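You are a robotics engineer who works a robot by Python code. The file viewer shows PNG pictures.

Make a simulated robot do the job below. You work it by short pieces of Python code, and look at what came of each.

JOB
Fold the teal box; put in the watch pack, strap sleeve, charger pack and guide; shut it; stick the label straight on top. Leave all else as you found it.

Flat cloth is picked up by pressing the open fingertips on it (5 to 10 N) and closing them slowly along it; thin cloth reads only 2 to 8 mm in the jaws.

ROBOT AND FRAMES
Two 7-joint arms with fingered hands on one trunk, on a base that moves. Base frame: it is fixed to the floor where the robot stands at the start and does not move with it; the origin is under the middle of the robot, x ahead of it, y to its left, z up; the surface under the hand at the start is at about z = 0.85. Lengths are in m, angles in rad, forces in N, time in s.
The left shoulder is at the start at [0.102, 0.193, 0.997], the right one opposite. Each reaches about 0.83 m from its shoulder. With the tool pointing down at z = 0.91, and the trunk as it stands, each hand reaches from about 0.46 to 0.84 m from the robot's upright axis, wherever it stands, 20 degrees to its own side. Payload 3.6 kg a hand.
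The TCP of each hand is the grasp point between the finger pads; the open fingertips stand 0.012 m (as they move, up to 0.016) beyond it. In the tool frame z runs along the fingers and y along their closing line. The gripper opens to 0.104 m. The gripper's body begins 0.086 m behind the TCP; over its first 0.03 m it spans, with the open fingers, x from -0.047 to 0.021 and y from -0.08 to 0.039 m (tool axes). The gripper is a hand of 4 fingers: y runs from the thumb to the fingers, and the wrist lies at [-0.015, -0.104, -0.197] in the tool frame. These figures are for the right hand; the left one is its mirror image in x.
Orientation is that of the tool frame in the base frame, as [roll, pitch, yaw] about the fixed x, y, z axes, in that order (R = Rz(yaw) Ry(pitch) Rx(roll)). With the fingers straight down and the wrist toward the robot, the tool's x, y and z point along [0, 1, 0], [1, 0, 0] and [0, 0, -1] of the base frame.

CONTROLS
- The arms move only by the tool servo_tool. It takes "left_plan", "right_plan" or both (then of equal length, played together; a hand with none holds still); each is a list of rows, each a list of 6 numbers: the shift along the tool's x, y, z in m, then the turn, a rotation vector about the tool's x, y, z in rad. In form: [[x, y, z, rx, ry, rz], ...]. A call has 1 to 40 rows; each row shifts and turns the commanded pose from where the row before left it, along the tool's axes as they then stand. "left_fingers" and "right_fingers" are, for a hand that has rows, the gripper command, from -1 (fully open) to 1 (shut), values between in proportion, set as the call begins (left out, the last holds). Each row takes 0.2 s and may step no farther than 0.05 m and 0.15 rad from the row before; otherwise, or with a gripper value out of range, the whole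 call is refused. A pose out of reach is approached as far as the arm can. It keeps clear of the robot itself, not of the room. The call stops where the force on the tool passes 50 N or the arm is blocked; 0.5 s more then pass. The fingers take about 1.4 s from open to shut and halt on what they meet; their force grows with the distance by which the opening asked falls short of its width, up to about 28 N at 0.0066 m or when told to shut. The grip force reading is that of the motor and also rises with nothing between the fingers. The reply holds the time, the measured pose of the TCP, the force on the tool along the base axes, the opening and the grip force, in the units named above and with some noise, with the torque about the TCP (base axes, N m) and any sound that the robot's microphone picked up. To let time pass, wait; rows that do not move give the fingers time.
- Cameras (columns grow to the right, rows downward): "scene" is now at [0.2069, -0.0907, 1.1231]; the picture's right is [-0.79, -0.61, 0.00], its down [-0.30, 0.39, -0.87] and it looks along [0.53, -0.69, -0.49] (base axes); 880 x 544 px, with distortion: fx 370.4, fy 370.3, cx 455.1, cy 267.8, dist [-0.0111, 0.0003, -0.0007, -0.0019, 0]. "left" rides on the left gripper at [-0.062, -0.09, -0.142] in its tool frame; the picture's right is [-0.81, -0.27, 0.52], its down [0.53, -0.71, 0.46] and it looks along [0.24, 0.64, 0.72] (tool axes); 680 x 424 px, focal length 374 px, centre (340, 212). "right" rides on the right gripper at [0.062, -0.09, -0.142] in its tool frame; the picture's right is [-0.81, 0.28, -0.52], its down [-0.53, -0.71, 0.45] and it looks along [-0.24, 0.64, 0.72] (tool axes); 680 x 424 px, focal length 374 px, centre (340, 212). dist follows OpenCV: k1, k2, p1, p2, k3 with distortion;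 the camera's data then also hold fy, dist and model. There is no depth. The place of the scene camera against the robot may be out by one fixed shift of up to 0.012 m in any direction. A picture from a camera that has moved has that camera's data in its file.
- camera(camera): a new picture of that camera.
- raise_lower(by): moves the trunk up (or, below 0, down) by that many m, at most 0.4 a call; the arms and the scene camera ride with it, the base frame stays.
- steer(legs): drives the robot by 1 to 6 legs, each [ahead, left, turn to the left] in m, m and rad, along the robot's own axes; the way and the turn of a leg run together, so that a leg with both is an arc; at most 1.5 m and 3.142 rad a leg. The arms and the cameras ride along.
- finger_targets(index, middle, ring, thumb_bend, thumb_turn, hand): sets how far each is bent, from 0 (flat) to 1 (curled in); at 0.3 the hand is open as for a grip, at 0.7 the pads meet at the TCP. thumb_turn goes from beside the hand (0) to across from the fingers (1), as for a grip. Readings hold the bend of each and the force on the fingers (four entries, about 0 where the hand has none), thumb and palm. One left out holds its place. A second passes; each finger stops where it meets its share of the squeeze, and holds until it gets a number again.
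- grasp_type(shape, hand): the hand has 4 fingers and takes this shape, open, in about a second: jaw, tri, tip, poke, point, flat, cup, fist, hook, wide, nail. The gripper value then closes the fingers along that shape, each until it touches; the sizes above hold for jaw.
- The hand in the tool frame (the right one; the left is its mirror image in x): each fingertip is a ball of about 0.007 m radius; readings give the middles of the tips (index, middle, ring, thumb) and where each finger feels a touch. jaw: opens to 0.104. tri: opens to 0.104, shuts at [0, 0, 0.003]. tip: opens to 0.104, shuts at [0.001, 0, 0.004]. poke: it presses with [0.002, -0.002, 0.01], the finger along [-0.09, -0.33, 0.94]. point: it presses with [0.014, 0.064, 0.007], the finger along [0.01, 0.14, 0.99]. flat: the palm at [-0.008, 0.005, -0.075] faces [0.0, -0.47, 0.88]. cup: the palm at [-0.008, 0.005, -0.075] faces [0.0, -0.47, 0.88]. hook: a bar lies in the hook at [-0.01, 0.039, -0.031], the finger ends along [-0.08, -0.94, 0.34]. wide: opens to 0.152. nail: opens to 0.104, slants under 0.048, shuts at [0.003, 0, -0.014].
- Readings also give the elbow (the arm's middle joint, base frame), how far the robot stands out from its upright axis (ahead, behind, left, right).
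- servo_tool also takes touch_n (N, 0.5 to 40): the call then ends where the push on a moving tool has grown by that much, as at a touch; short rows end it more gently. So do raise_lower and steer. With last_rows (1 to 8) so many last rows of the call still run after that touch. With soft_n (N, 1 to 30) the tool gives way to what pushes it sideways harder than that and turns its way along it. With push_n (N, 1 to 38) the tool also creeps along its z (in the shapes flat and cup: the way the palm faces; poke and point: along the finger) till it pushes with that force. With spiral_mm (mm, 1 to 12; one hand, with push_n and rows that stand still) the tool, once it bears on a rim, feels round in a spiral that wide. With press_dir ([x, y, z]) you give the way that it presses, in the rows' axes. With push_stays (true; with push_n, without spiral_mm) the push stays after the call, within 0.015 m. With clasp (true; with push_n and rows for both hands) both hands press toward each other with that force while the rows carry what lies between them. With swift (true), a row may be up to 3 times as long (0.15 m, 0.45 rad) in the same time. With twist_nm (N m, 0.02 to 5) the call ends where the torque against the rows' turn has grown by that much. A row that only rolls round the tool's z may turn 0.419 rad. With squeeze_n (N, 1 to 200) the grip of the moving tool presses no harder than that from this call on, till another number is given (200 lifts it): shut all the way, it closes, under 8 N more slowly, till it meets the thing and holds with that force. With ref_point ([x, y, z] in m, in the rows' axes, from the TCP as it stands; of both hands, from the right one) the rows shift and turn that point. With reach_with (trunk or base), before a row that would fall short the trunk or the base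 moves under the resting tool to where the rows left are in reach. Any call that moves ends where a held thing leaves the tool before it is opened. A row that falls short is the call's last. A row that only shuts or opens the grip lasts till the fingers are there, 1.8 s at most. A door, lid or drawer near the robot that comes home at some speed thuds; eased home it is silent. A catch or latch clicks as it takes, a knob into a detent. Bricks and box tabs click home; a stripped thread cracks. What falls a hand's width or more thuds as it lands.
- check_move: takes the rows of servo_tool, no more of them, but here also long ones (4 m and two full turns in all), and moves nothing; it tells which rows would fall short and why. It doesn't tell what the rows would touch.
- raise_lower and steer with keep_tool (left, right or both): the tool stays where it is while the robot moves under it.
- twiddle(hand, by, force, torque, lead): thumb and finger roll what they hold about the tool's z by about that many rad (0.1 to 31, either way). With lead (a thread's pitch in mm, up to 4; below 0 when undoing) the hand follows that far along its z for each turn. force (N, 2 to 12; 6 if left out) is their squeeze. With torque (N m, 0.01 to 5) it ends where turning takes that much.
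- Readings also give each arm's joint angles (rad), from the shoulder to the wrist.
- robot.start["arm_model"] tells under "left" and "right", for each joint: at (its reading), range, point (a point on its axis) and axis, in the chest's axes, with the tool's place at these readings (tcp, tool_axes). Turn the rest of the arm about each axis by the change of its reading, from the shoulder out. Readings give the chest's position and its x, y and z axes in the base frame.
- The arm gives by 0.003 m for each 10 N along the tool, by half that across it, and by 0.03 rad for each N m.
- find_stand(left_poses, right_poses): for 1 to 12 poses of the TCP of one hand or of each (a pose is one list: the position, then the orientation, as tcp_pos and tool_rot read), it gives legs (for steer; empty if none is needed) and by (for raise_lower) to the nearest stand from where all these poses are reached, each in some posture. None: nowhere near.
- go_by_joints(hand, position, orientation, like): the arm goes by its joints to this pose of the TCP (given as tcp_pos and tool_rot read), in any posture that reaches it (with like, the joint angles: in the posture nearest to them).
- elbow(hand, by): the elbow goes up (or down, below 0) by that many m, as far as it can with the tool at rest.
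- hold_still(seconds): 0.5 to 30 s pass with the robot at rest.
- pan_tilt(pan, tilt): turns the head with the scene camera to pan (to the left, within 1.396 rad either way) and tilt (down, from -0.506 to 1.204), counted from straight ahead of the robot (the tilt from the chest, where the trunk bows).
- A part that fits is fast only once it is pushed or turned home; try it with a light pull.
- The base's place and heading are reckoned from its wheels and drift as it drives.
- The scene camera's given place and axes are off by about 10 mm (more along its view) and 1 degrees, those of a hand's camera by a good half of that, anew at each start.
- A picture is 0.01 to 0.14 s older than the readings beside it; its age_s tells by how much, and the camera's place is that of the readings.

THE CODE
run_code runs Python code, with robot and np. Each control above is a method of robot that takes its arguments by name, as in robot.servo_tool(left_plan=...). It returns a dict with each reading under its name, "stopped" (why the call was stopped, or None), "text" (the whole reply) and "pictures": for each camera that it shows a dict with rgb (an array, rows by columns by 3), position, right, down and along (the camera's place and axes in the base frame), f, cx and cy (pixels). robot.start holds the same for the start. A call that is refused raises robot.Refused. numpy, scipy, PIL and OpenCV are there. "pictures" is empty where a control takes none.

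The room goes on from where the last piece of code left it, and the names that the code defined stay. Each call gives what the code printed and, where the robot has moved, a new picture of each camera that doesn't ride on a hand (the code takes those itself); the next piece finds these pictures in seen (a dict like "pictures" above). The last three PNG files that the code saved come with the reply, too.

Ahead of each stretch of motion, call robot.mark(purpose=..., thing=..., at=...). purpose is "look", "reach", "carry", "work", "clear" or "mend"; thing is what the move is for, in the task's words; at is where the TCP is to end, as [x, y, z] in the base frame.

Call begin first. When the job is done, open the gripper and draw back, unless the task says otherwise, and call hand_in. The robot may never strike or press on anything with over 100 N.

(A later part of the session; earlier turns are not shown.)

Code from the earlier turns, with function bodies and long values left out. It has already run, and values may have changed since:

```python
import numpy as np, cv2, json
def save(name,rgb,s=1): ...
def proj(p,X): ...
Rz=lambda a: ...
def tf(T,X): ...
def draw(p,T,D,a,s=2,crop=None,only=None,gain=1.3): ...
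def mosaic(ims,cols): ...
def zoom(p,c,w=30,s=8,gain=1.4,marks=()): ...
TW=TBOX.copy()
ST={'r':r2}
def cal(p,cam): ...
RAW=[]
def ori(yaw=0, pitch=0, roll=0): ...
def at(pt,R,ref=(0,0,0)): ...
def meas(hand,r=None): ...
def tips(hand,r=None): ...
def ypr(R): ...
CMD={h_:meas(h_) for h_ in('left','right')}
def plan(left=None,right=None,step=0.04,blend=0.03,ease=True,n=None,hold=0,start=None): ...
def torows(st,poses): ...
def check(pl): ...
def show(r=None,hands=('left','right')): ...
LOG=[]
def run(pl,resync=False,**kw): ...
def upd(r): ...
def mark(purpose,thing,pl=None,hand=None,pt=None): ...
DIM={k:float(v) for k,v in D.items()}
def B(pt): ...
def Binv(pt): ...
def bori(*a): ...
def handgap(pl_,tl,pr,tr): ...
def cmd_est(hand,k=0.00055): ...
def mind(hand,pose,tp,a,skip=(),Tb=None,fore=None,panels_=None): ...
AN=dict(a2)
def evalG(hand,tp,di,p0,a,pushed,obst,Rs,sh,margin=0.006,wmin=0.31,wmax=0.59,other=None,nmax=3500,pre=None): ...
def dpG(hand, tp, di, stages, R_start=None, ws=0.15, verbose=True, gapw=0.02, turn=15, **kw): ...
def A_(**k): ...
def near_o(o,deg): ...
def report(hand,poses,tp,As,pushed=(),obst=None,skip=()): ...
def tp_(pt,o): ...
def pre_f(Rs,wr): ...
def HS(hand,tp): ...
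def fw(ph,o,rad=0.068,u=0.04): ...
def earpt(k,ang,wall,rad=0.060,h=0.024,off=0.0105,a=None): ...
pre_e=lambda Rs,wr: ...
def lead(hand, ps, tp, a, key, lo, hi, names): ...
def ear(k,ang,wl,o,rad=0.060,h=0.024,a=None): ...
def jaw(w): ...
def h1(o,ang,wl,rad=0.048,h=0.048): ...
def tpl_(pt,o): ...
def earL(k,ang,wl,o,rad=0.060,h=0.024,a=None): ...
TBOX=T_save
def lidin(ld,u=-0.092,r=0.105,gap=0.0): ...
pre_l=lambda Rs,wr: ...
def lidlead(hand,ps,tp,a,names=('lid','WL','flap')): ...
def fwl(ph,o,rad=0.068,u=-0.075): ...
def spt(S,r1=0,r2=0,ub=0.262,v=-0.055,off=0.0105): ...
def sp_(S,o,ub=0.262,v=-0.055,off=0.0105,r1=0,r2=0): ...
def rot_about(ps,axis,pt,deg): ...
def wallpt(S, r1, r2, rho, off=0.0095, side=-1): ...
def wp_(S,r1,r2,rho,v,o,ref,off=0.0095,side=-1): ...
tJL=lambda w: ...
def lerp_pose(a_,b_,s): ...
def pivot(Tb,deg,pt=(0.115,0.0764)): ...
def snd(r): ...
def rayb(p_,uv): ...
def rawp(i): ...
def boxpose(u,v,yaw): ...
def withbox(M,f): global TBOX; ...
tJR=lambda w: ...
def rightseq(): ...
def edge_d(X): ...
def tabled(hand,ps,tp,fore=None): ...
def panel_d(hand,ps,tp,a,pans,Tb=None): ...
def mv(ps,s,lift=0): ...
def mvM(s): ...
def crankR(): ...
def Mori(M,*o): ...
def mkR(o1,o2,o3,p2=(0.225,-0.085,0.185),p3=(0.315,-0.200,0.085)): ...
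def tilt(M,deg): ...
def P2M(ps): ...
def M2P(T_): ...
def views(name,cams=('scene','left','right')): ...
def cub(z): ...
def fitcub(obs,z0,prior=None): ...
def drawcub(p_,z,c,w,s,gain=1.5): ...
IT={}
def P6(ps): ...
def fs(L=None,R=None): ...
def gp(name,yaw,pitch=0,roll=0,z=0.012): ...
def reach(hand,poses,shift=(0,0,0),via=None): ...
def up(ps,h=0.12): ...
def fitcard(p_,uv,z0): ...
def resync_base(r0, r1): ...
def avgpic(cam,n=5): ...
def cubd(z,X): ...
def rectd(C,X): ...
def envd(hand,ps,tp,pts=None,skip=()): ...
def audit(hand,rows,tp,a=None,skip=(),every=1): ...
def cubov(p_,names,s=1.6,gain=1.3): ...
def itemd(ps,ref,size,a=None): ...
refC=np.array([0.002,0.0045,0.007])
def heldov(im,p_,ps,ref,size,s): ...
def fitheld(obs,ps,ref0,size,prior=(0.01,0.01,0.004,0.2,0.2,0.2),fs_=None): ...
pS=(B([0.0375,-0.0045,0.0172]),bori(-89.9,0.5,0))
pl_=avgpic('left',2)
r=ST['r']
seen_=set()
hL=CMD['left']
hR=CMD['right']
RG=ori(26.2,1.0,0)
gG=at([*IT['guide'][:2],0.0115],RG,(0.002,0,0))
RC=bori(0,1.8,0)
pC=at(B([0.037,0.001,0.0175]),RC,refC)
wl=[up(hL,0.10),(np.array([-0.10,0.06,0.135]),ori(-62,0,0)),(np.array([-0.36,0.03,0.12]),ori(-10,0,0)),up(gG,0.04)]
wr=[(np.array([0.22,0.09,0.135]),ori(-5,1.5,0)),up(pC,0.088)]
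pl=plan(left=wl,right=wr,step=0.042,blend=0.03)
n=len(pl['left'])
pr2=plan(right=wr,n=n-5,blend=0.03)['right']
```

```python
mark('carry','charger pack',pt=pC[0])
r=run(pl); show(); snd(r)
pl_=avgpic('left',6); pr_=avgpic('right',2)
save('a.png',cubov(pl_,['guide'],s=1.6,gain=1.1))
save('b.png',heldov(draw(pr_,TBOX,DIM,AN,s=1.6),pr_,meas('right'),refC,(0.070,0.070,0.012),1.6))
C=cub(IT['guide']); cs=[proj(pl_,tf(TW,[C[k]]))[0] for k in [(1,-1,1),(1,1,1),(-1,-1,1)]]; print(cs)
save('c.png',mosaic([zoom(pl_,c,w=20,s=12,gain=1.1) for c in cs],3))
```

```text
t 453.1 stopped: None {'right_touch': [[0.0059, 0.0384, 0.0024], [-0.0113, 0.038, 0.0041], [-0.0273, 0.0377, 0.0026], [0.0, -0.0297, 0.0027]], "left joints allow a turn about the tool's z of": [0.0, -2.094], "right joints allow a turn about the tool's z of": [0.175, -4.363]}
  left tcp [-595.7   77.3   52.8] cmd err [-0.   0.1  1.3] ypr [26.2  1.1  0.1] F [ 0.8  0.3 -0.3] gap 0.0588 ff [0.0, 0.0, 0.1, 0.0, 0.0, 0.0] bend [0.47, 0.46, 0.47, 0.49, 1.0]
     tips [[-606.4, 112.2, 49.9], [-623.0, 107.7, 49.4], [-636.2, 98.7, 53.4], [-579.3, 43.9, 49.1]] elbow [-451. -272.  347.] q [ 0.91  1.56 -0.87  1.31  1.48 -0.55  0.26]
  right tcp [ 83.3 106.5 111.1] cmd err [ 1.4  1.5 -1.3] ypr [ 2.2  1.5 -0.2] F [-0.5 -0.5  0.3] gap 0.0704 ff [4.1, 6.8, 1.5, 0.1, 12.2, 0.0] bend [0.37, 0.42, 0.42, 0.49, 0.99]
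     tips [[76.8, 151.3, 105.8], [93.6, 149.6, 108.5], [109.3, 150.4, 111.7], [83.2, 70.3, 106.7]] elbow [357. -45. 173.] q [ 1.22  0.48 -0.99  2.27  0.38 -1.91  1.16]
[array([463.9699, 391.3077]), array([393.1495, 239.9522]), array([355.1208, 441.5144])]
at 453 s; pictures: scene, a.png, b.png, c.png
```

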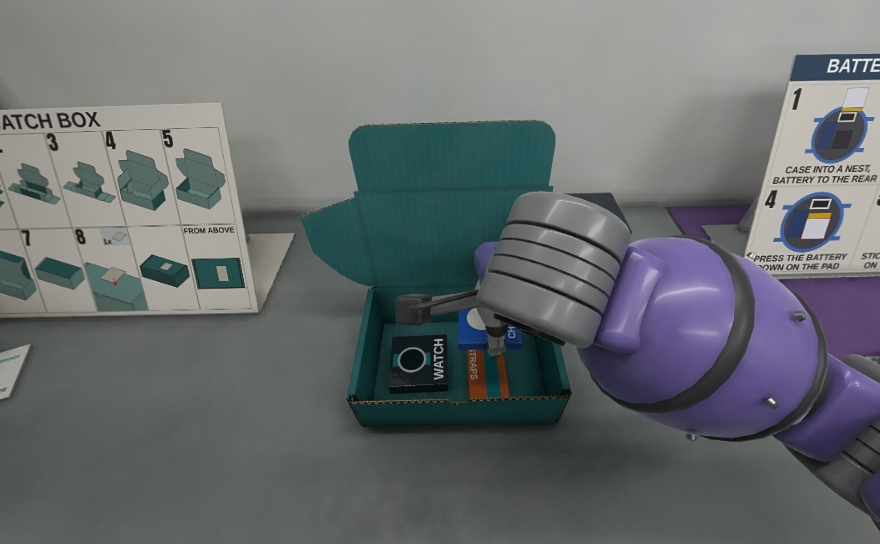

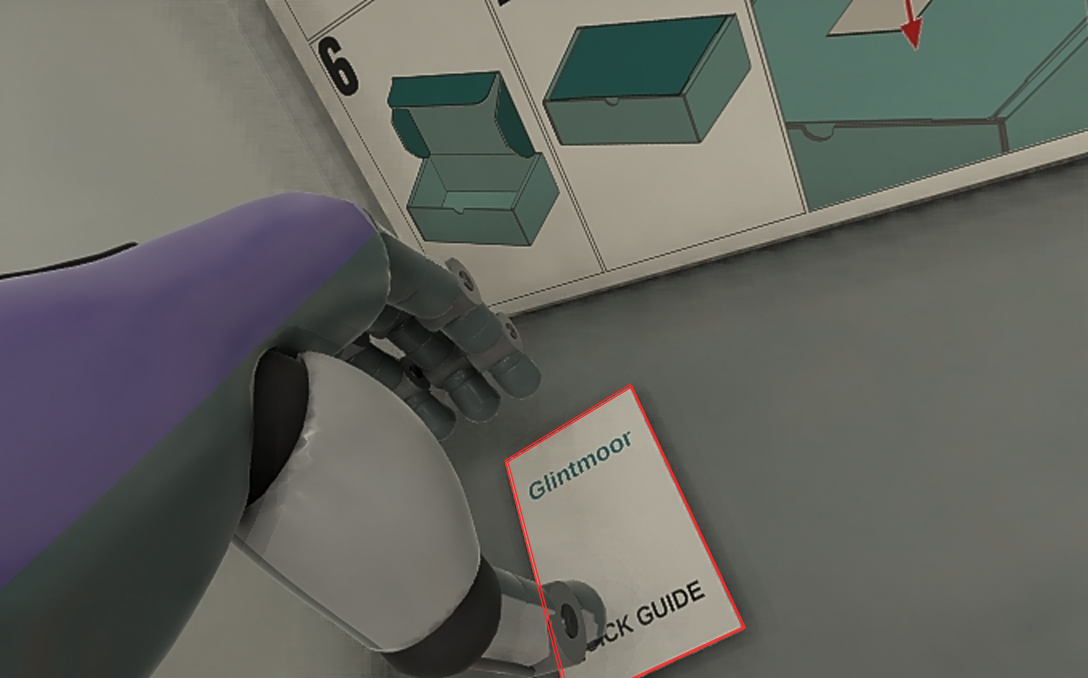

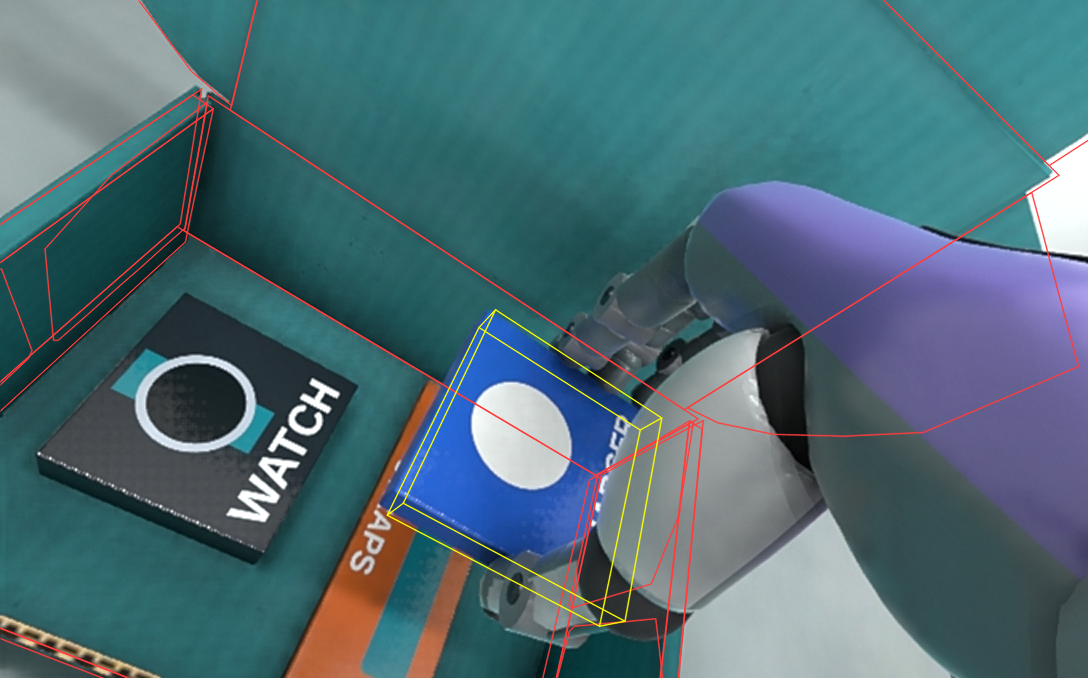

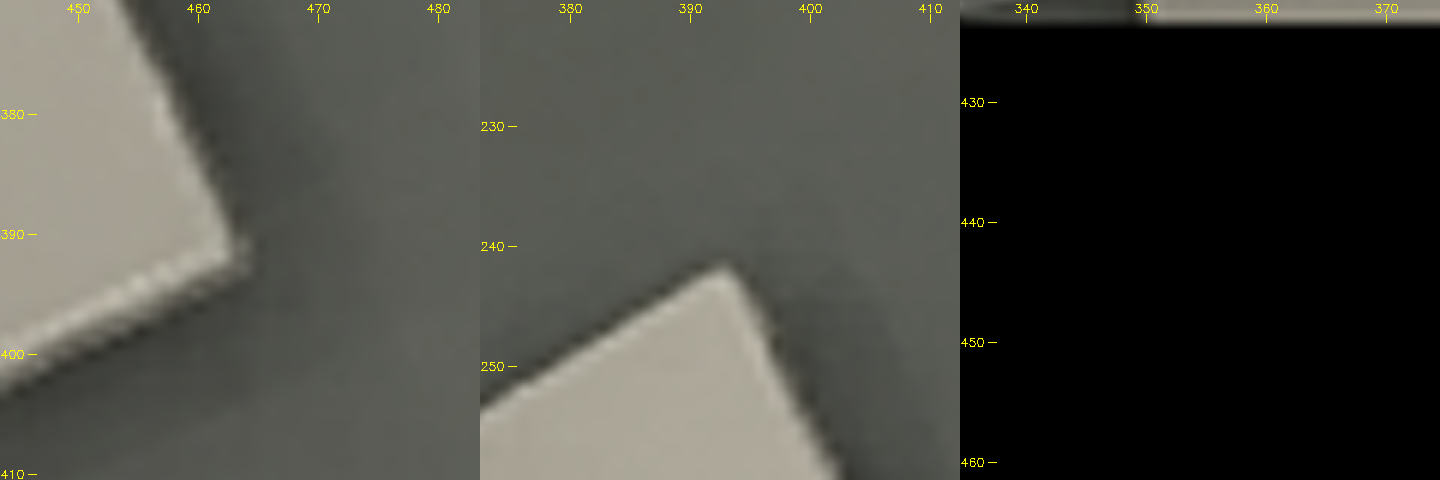

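```python
from scipy.ndimage import map_coordinates
g=np.asarray(pl_['rgb']).mean(2)
z=IT['guide'].copy(); z[5]=0; C=cub(z); a0,a1=C[(1,-1,0)],C[(-1,-1,0)]
hs=np.arange(-8,14.1,0.5)*1e-3; prof=[]
for h_ in hs:
    X=np.array([a0+(a1-a0)*t+[0,0,h_] for t in np.linspace(0.05,0.5,60)]); uv=proj(pl_,tf(TW,X)); prof.append(map_coordinates(g,[uv[:,1],uv[:,0]],order=3).mean())
print(np.c_[hs*1000,prof].round(1).tolist())
uv=proj(pl_,tf(TW,[a0,a0+[0,0,0.01]])); print(uv)
# earlier pictures of the guide from low angles
cand=[]
for i,(cam,p_,r_) in enumerate(RAW):
    q=cal(p_,cam); X=tf(TW,[np.r_[IT['guide'][:2],0]]); d=X[0]-q['position']
    if d@np.array(q['along'])<0.05: continue
    uv=proj(q,X)[0]; H,W=np.asarray(q['rgb']).shape[:2]
    if 30<uv[0]<W-30 and 30<uv[1]<H-30:
        u2=proj(q,X+[0,0,0.001])[0]; cand.append((round(float(np.linalg.norm(u2-uv)),2),i,cam,uv.round().tolist()))
print(sorted(cand)[::-1][:12])
```

```text
[[-8.0, 56.3], [-7.5, 55.8], [-7.0, 55.4], [-6.5, 55.1], [-6.0, 54.5], [-5.5, 53.3], [-5.0, 51.3], [-4.5, 49.1], [-4.0, 47.5], [-3.5, 48.0], [-3.0, 51.6], [-2.5, 58.4], [-2.0, 67.0], [-1.5, 75.6], [-1.0, 83.0], [-0.5, 88.9], [0.0, 94.8], [0.5, 102.2], [1.0, 112.0], [1.5, 123.6], [2.0, 135.2], [2.5, 145.1], [3.0, 151.8], [3.5, 155.0], [4.0, 154.7], [4.5, 151.8], [5.0, 147.6], [5.5, 143.4], [6.0, 140.3], [6.5, 138.8], [7.0, 138.7], [7.5, 139.2], [8.0, 139.7], [8.5, 140.1], [9.0, 140.3], [9.5, 140.3], [10.0, 140.4], [10.5, 140.4], [11.0, 140.4], [11.5, 140.3], [12.0, 140.3], [12.5, 140.2], [13.0, 140.2], [13.5, 140.1], [14.0, 140.0]]
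[[465.2467 391.8631]
 [458.6426 388.9902]]
[(1.18, 286, 'left', [242.0, 168.0]), (1.18, 285, 'left', [242.0, 168.0]), (1.18, 284, 'left', [242.0, 168.0]), (1.18, 283, 'left', [242.0, 168.0]), (1.18, 282, 'left', [242.0, 168.0]), (1.18, 281, 'left', [242.0, 168.0]), (1.18, 280, 'left', [242.0, 169.0]), (1.18, 279, 'left', [242.0, 169.0]), (1.18, 278, 'left', [242.0, 169.0]), (1.18, 277, 'left', [242.0, 169.0]), (0.97, 274, 'left', [275.0, 196.0]), (0.97, 273, 'left', [275.0, 196.0])]
at 453 s; pictures: none, as the robot has not moved
```

```python
IT['guide'][5]=0.003
CMD['left']=meas('left'); CMD['right']=meas('right')
gG=at([IT['guide'][0],IT['guide'][1]-0.0005,0.0135],ori(26.2,0.6,0),(0.002,0,0))
pC=at(B([0.037,0.001,0.0168]),RC,refC)
pl=plan(left=[gG],right=[pC],n=5)
for h_,t_ in (('left',gG),('right',pC)): pl[h_]=pl[h_][:-1]+[lerp_pose(pl[h_][-2],t_,0.7),t_]
print([(x[0][2]*1000).round() for x in pl['left']],[(x[0][2]*1000).round() for x in pl['right']])
r=run(pl,left_fingers=-1); show(); snd(r)
pl_=avgpic('left',2); pr_=avgpic('right',2)
save('a.png',cubov(pl_,['guide'],s=1.6,gain=1.1)); save('b.png',draw(pr_,TBOX,DIM,AN,s=1.6))
```

```text
[np.float64(48.0), np.float64(38.0), np.float64(28.0), np.float64(18.0), np.float64(15.0), np.float64(14.0)] [np.float64(101.0), np.float64(79.0), np.float64(56.0), np.float64(34.0), np.float64(27.0), np.float64(24.0)]
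t 454.6 stopped: None {'right_touch': [[0.0059, 0.0393, 0.0024], [-0.0117, 0.0389, 0.0036], [-0.0279, 0.0374, 0.0027], [-0.0007, -0.0306, 0.0029]], "left joints allow a turn about the tool's z of": [0.0, 0.0], "right joints allow a turn about the tool's z of": [0.524, -4.363]}
  left tcp [-595.    79.5   13. ] cmd err [ 0.7  2.7 -0.5] ypr [26.1  0.7 -0.1] F [0.5 0.1 0.5] gap 0.0982 ff [0.1, 0.1, 0.0, 0.1, 0.1, 0.1] bend [0.31, 0.3, 0.3, 0.33, 0.97]
     tips [[-614.5, 133.4, 10.8], [-631.3, 127.5, 8.7], [-646.0, 121.8, 13.1], [-569.4, 26.8, 10.3]] elbow [-449. -265.  327.] q [ 0.88  1.47 -0.88  1.23  1.48 -0.5   0.23]
  right tcp [ 80.9 105.   24.7] cmd err [-1.1 -0.   1. ] ypr [2.8 2.2 0.3] F [ 0.4 -0.9  4.2] gap 0.0705 ff [4.6, 6.6, 1.5, 0.0, 12.6, 0.0] bend [0.37, 0.43, 0.42, 0.49, 0.99]
     tips [[73.8, 149.7, 20.0], [90.7, 148.1, 22.5], [106.4, 149.1, 25.6], [80.7, 68.1, 20.4]] elbow [373. -82. 148.] q [ 1.07  0.53 -1.11  2.17  0.2  -1.66  1.19]
at 455 s; pictures: scene, a.png, b.png
```

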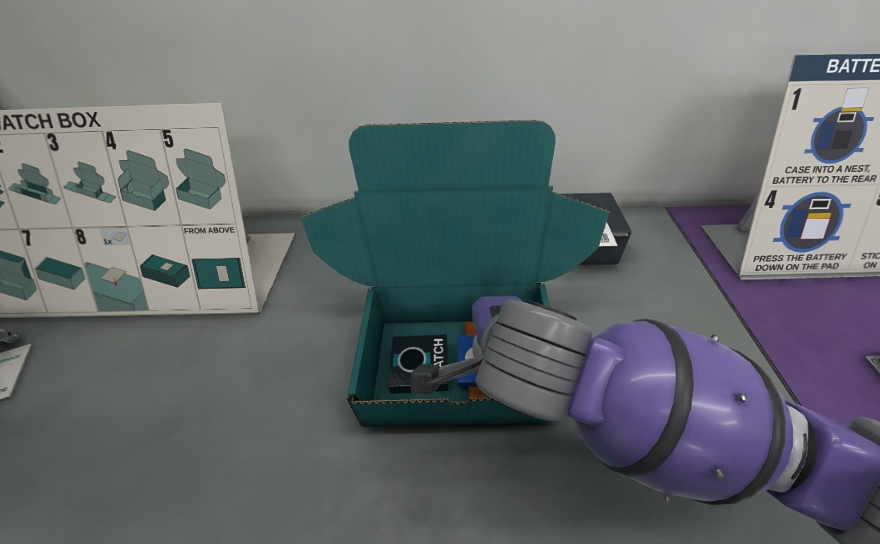

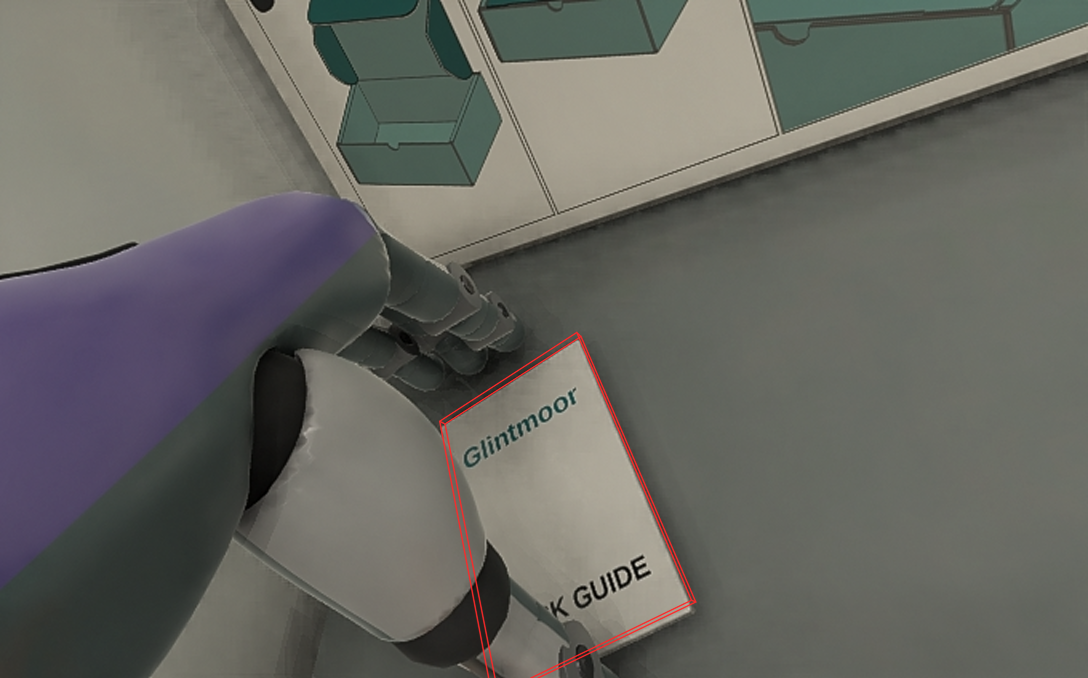

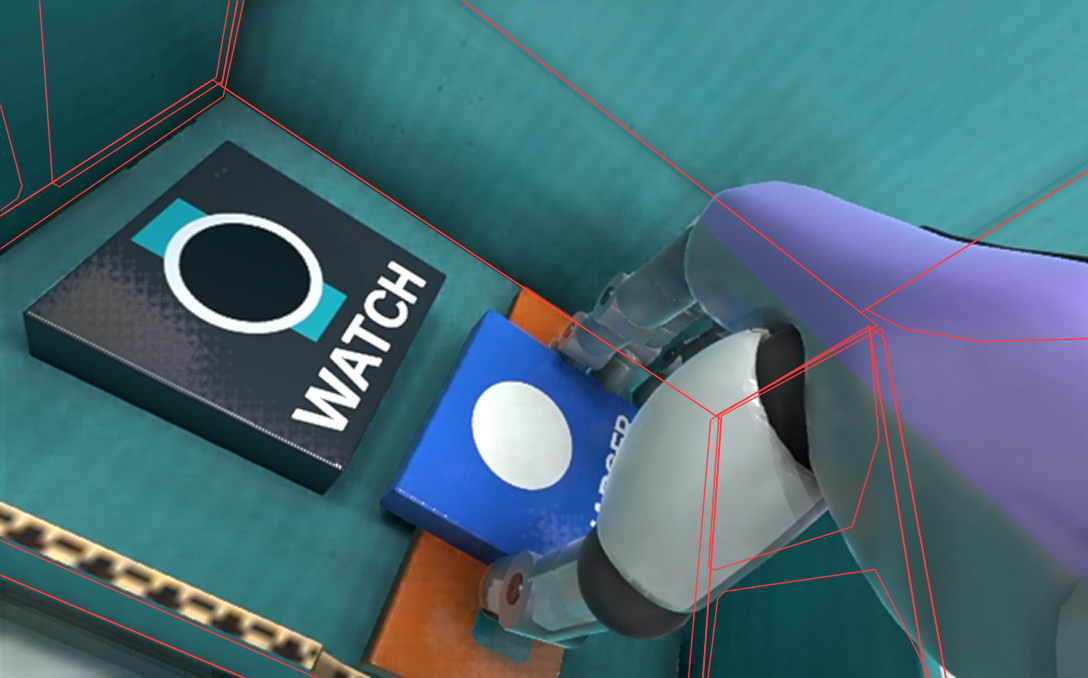

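```python
CMD['left']=meas('left'); h=CMD['left']; CMD['right']=cmd_est('right'); hR=CMD['right']
d=h[1]@[0,-0.004,0]
rows=[(h[0]+d*0.6+[0,0,-0.0003],h[1])]+[(h[0]+d+[0,0,-0.0007*k],h[1]) for k in range(1,8)]
mark('reach','guide',pt=rows[3][0])
r=run({'left':rows,'right':[hR]*len(rows)},touch_n=2.0,right_fingers=1-2*0.084/0.104); show(); snd(r)
pl_=avgpic('left',2); pr_=avgpic('right',2)
save('a.png',cubov(pl_,['guide'],s=1.6,gain=1.1)); save('b.png',draw(pr_,TBOX,DIM,AN,s=1.6))
```

```text
t 457.5 stopped: stopped in row 8 (left hand): the force on the tool changed by as much as was asked; the commanded pose now lies on the row's line, as far along as the tool got {'left_touch': [None, [0.0102, 0.0622, 0.0119], None, None], "left joints allow a turn about the tool's z of": [0.0, 0.0], "right joints allow a turn about the tool's z of": [0.524, -4.363], 'stopped in row 8 (left hand)': "the force on the tool changed by as much as was asked; the commanded pose now lies on the row's line, as far along as the tool got"}
  left tcp [-594.9   75.6   11.6] cmd err [0. 0. 0.] ypr [26.2  0.8 -0.1] F [-0.6 -0.5  1. ] gap 0.0981 ff [0.0, 1.6, 0.0, 0.0, 0.0, 0.0] bend [0.31, 0.3, 0.3, 0.33, 0.97]
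     tips [[-614.5, 129.5, 9.5], [-631.3, 123.6, 7.5], [-646.0, 117.9, 11.9], [-569.0, 21.5, 9.2]] elbow [-448. -261.  328.] q [ 0.86  1.48 -0.89  1.25  1.48 -0.48  0.24]
  right tcp [ 81.  104.7  25. ] cmd err [0. 0. 0.] ypr [2.8 2.2 0.3] F [ 1.1 -0.3 -0.1] gap 0.0858 ff [0.0, 0.1, 0.0, 0.0, 0.0, 0.0] bend [0.36, 0.38, 0.38, 0.37, 0.98]
     tips [[72.6, 155.8, 22.5], [89.4, 155.1, 22.3], [105.6, 156.5, 27.0], [83.4, 54.6, 19.6]] elbow [373. -82. 148.] q [ 1.07  0.53 -1.11  2.17  0.2  -1.66  1.19]
at 458 s; pictures: scene, a.png, b.png
```

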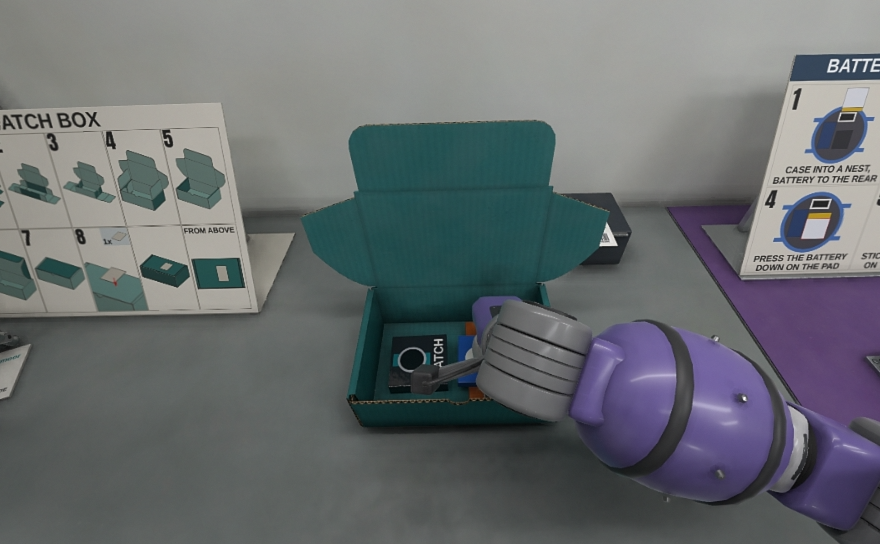

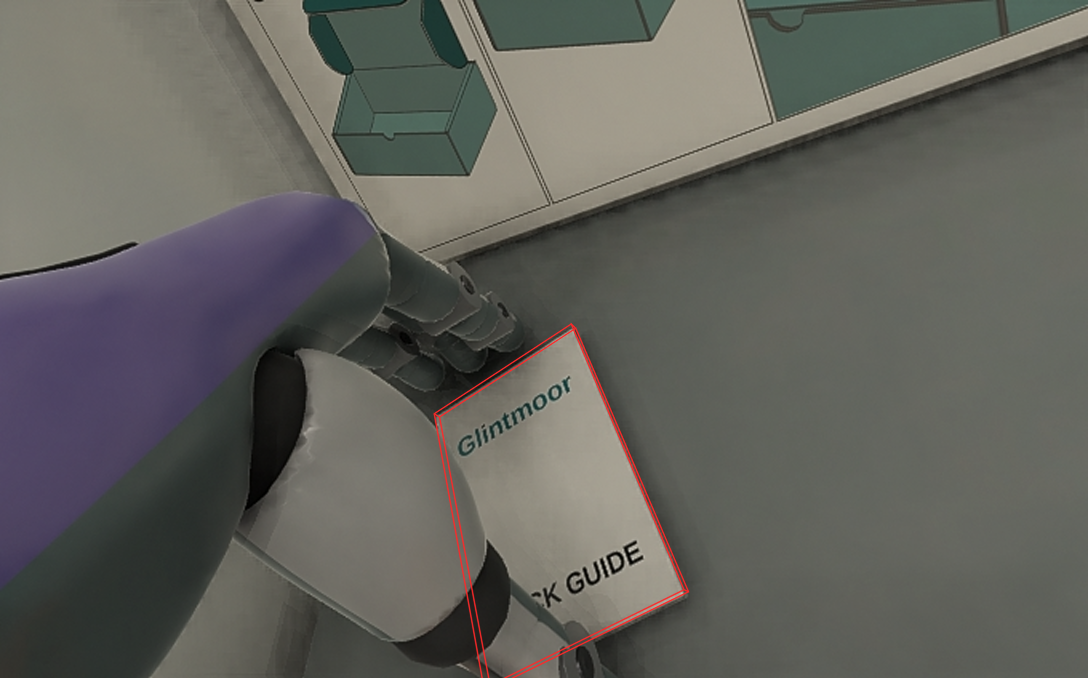

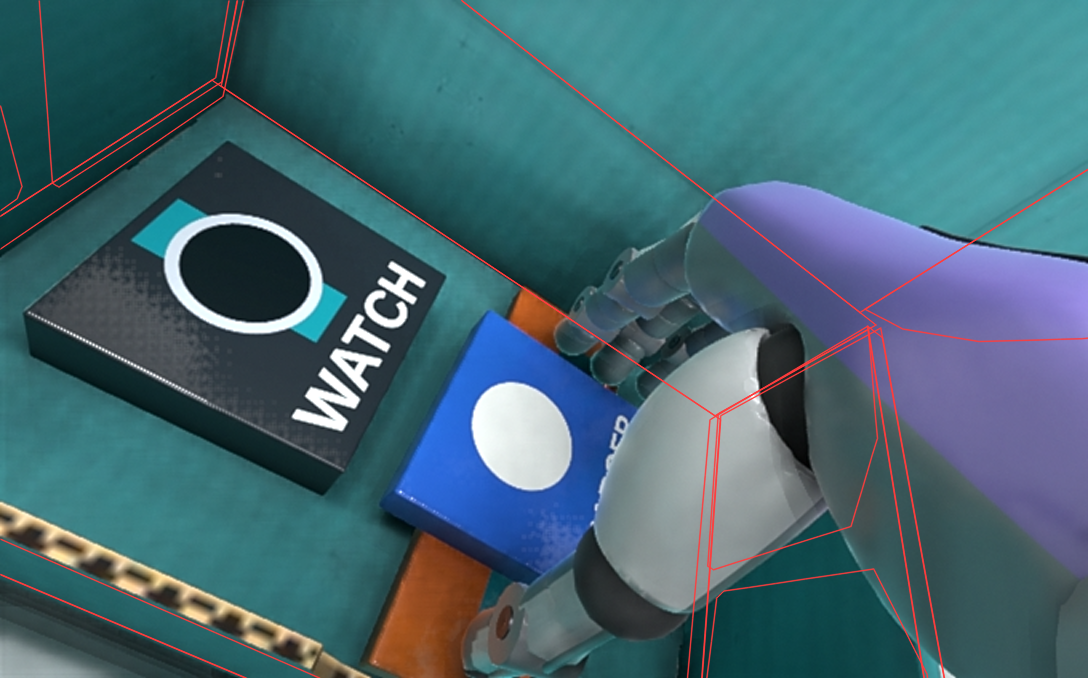

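```python
CMD['left']=meas('left'); h=CMD['left']; CMD['right']=meas('right'); hR=CMD['right']
tm=tips('left')[1]
h2=rot_about(h,Rz(np.radians(26.2))@[1,0,0],tm,0.6); print((h2[0]-h[0])*1000,ypr(h2[1]))
wr=[up(hR,0.095),(np.array([0.20,0.08,0.15]),ori(8,8,0)),(np.array([0.32,0.15,0.15]),ori(15,20,0))]
pl=plan(right=wr,step=0.04,blend=0.03); n=len(pl['right']); pl['left']=[h2]*n
check({'right':pl['right']})
for y in pl['right']: print((y[0]*1000).round(),mind('right',y,jaw(0.086),AN),envd('right',y,jaw(0.086)))
```

```text
[ 0.0177 -0.0361 -0.6198] [26.2  1.4 -0.1]
right 11 right hand would fall short: row 6, 7 (row 6: joint 4 at its end (1 is at the shoulder); short by 0.016 m and 0.017 rad; another posture of the arm reaches the last pose; with reach_with the robot looks for a place from which the rows are in reach) | right fingertips at the last pose, as now bent (base frame): [[0.229, -0.645, 1.014], [0.213, -0.652, 1.014], [0.198, -0.66, 1.018], [0.177, -0.565, 0.981]]
[ 81. 105.  37.] (np.float64(13.6), 'thumb:F') (159.0, 'ring:label')
[ 81. 105.  64.] (np.float64(16.0), 'thumb:F') (162.0, 'ring:label')
[ 81. 105. 103.] (np.float64(19.3), 'ring:lid') (169.0, 'ring_tip:label')
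[107.  99. 127.] (np.float64(27.5), 'ring:lid') (162.0, 'ring_tip:label')
[144.  92. 136.] (np.float64(37.1), 'ring:WR') (154.0, 'ring_tip:label')
[182.  84. 145.] (np.float64(46.1), 'ring:WR') (155.0, 'ring_tip:label')
[219.  91. 150.] (np.float64(43.9), 'middle_tip:WR') (150.0, 'ring_tip:label')
[252. 111. 150.] (np.float64(34.0), 'index_tip:WR') (136.0, 'middle_tip:label')
[286. 130. 150.] (np.float64(49.7), 'index_tip:WR') (125.0, 'middle_tip:label')
[310. 144. 150.] (np.float64(70.0), 'index_tip:WR') (119.0, 'middle_tip:label')
[320. 150. 150.] (np.float64(79.6), 'index_tip:WR') (118.0, 'index_tip:label')
at 458 s; pictures: scene
```

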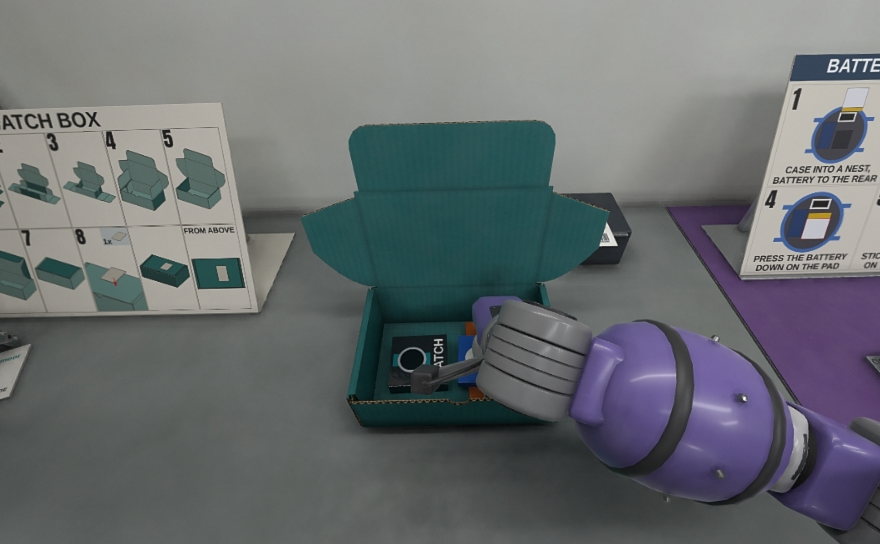

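```python
wr=[up(hR,0.09),(np.array([0.20,0.10,0.125]),ori(4,0,0)),(np.array([0.33,0.12,0.13]),ori(10,0,0))]
pl=plan(right=wr,step=0.04,blend=0.03); n=len(pl['right']); pl['left']=[h2]*n
check({'right':pl['right']})
print([mind('right',y,jaw(0.086),AN)[0] for y in pl['right']])
t=robot.check_move(right_plan=torows(CMD['right'],pl['right']))['text']
if 'every row' in t:
    mark('reach','guide',pt=h2[0])
    r=run(pl,left_fingers=1,squeeze_n=5); show(); snd(r)
    pl_=avgpic('left',3); save('a.png',cubov(pl_,['guide'],s=1.6,gain=1.1))
```

```text
right 11 every row is in reach | right fingertips at the last pose, as now bent (base frame): [[0.209, -0.623, 0.977], [0.192, -0.628, 0.977], [0.177, -0.636, 0.981], [0.162, -0.533, 0.978]]
[np.float64(13.6), np.float64(15.8), np.float64(19.1), np.float64(21.9), np.float64(23.5), np.float64(24.5), np.float64(27.9), np.float64(39.4), np.float64(64.3), np.float64(86.0), np.float64(95.7)]
t 460.5 stopped: None {'left_touch': [None, [0.0122, 0.0447, 0.009], None, [-0.002, -0.0491, 0.0081]], "left joints allow a turn about the tool's z of": [0.0, 0.0], "right joints allow a turn about the tool's z of": [2.094, -3.665]}
  left tcp [-594.2   76.6   11. ] cmd err [0.7 1.1 0. ] ypr [26.2  1.3 -0.1] F [ 1.4 -2.3  4.4] gap 0.0855 ff [0.1, 2.2, 0.0, 0.0, 5.3, 0.0] bend [0.35, 0.39, 0.4, 0.39, 0.98]
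     tips [[-611.1, 125.1, 7.3], [-625.4, 115.6, 7.9], [-639.3, 105.8, 11.9], [-571.4, 31.8, 8.0]] elbow [-448. -264.  329.] q [ 0.86  1.49 -0.89  1.26  1.46 -0.46  0.26]
  right tcp [330.3 119.2 129.8] cmd err [ 0.3 -0.8 -0.2] ypr [10.1 -0.2  0.3] F [-0.1 -0.2  1. ] gap 0.0848 ff [0.0, 0.1, 0.0, 0.0, 0.1, 0.0] bend [0.38, 0.38, 0.38, 0.38, 0.99]
     tips [[316.4, 166.6, 126.2], [332.3, 170.0, 125.0], [348.2, 173.7, 129.7], [339.1, 69.5, 126.5]] elbow [ 549. -198.  310.] q [ 0.84  1.39 -0.46  2.24  1.03 -1.13  0.7 ]
at 461 s; pictures: scene, a.png
```

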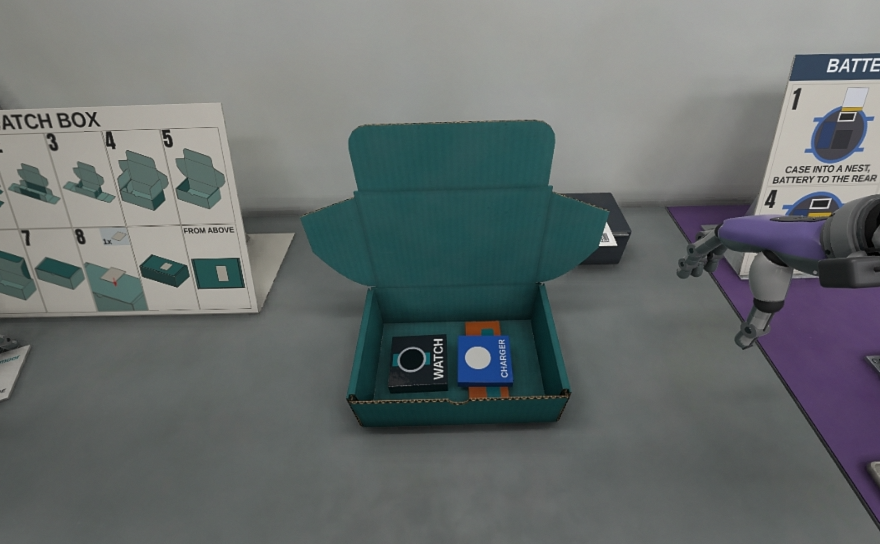

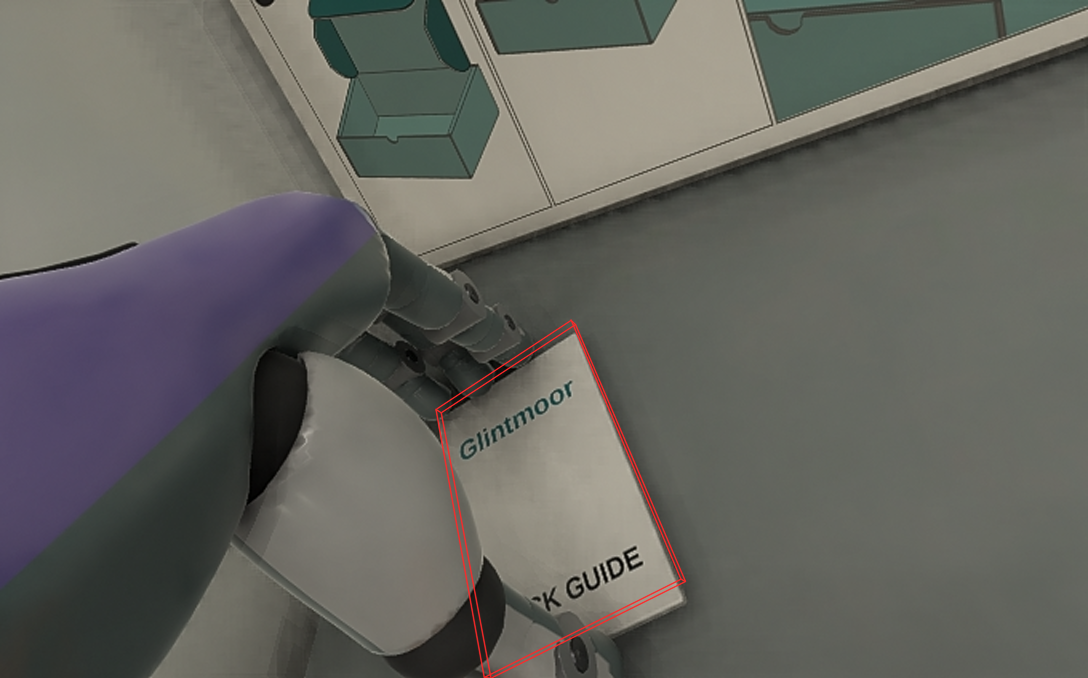

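```python
r=upd(robot.servo_tool(left_plan=[[0,0,-0.0004,0,0,0]]+[[0]*6]*3,left_fingers=1,squeeze_n=7)); CMD['left']=up(CMD['left'],0.0004); show(hands=('left',)); snd(r)
pl_=avgpic('left',3); save('a.png',cubov(pl_,['guide'],s=1.6,gain=1.1)); save('b.png',zoom(pl_,(305,235),w=50,s=8,gain=2))
```

```text
t 461.4 stopped: None {'left_mean force': [-1.12, 1.83, 3.15], 'left_touch': [None, [0.0114, 0.045, 0.009], None, [-0.0007, -0.0479, 0.0069]], 'right_mean force': [0.19, 0.28, -0.04], "left joints allow a turn about the tool's z of": [0.0, 0.0]}
  left tcp [-594.1   76.9   11.1] cmd err [ 0.8  1.4 -0.3] ypr [26.2  1.4  0.1] F [ 1.4 -1.6  3.2] gap 0.0855 ff [0.1, 2.0, 0.0, 0.1, 4.6, 0.1] bend [0.35, 0.39, 0.4, 0.39, 0.98]
     tips [[-610.9, 125.3, 7.4], [-625.2, 115.8, 8.1], [-639.1, 106.1, 12.2], [-571.3, 32.0, 8.0]] elbow [-448. -264.  329.] q [ 0.86  1.49 -0.89  1.26  1.46 -0.46  0.27]
at 461 s; pictures: scene, a.png, b.png
```

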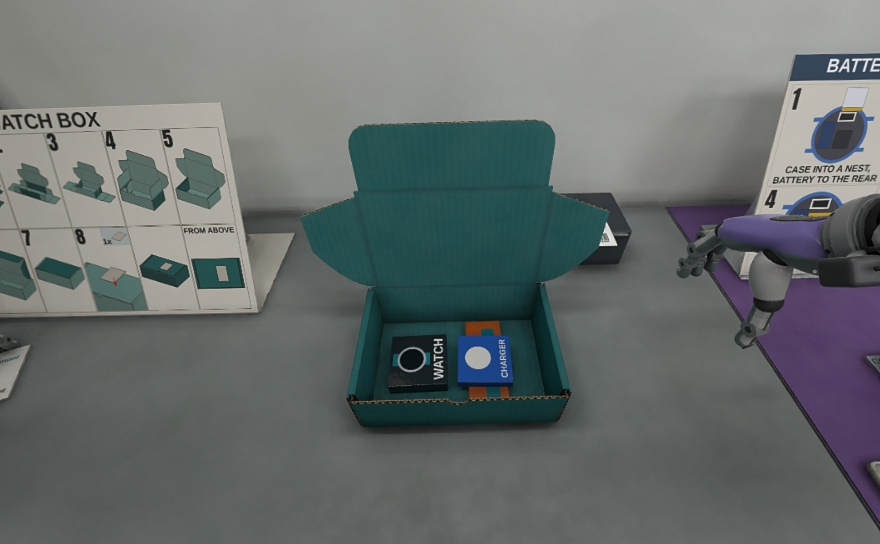

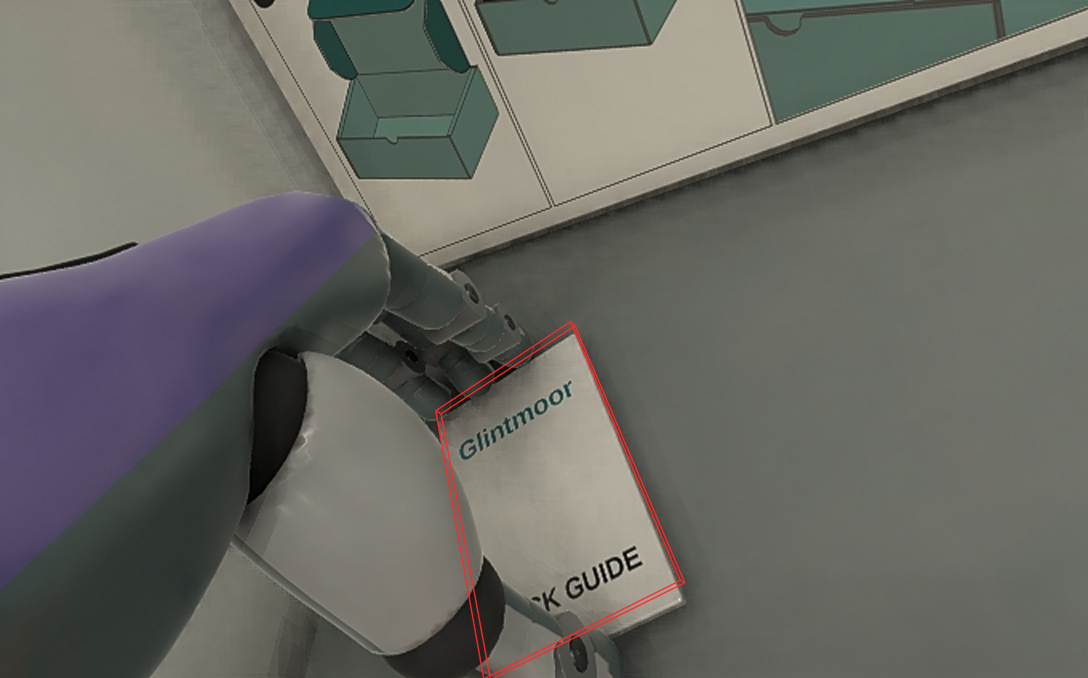

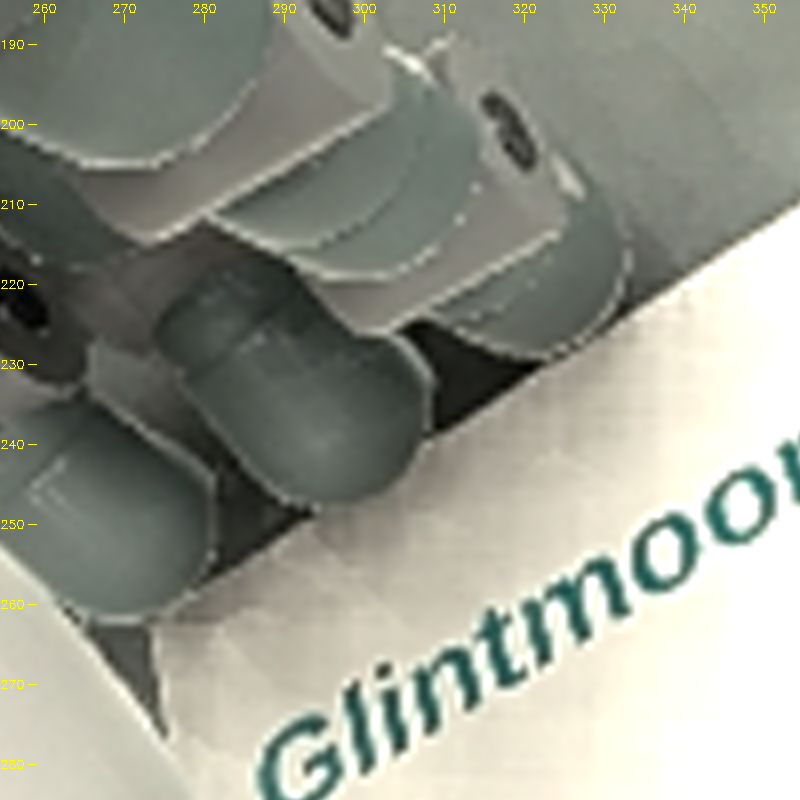

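```python
h=CMD['left']
rows=[up(h,d) for d in (0.0006,0.0012,0.002,0.003,0.005,0.008,0.011)]
mark('carry','guide',pt=rows[-1][0])
r=run({'left':rows}); show(hands=('left',)); snd(r)
pl_=avgpic('left',3); save('a.png',cubov(pl_,['guide'],s=1.6,gain=1.1)); save('b.png',zoom(pl_,(305,235),w=50,s=8,gain=2))
```

```text
t 463.4 stopped: stopped in row 7 (left hand): the held thing left the tool; the commanded pose is now the measured one {"left joints allow a turn about the tool's z of": [0.0, 0.0], 'stopped in row 7 (left hand)': 'the held thing left the tool; the commanded pose is now the measured one'}
  left tcp [-595.4   75.1   19.9] cmd err [0. 0. 0.] ypr [26.1  1.5  0.1] F [-0.7 -0.7 -0.4] gap 0.0641 ff [0.0, 0.0, 0.0, 0.0, 0.0, 0.0] bend [0.39, 0.47, 0.46, 0.48, 0.99]
     tips [[-612.0, 120.4, 17.2], [-621.0, 104.1, 17.6], [-636.4, 97.4, 20.8], [-580.0, 42.6, 15.8]] elbow [-450. -271.  336.] q [ 0.86  1.51 -0.89  1.28  1.46 -0.47  0.27]
at 465 s; pictures: scene, a.png, b.png
```

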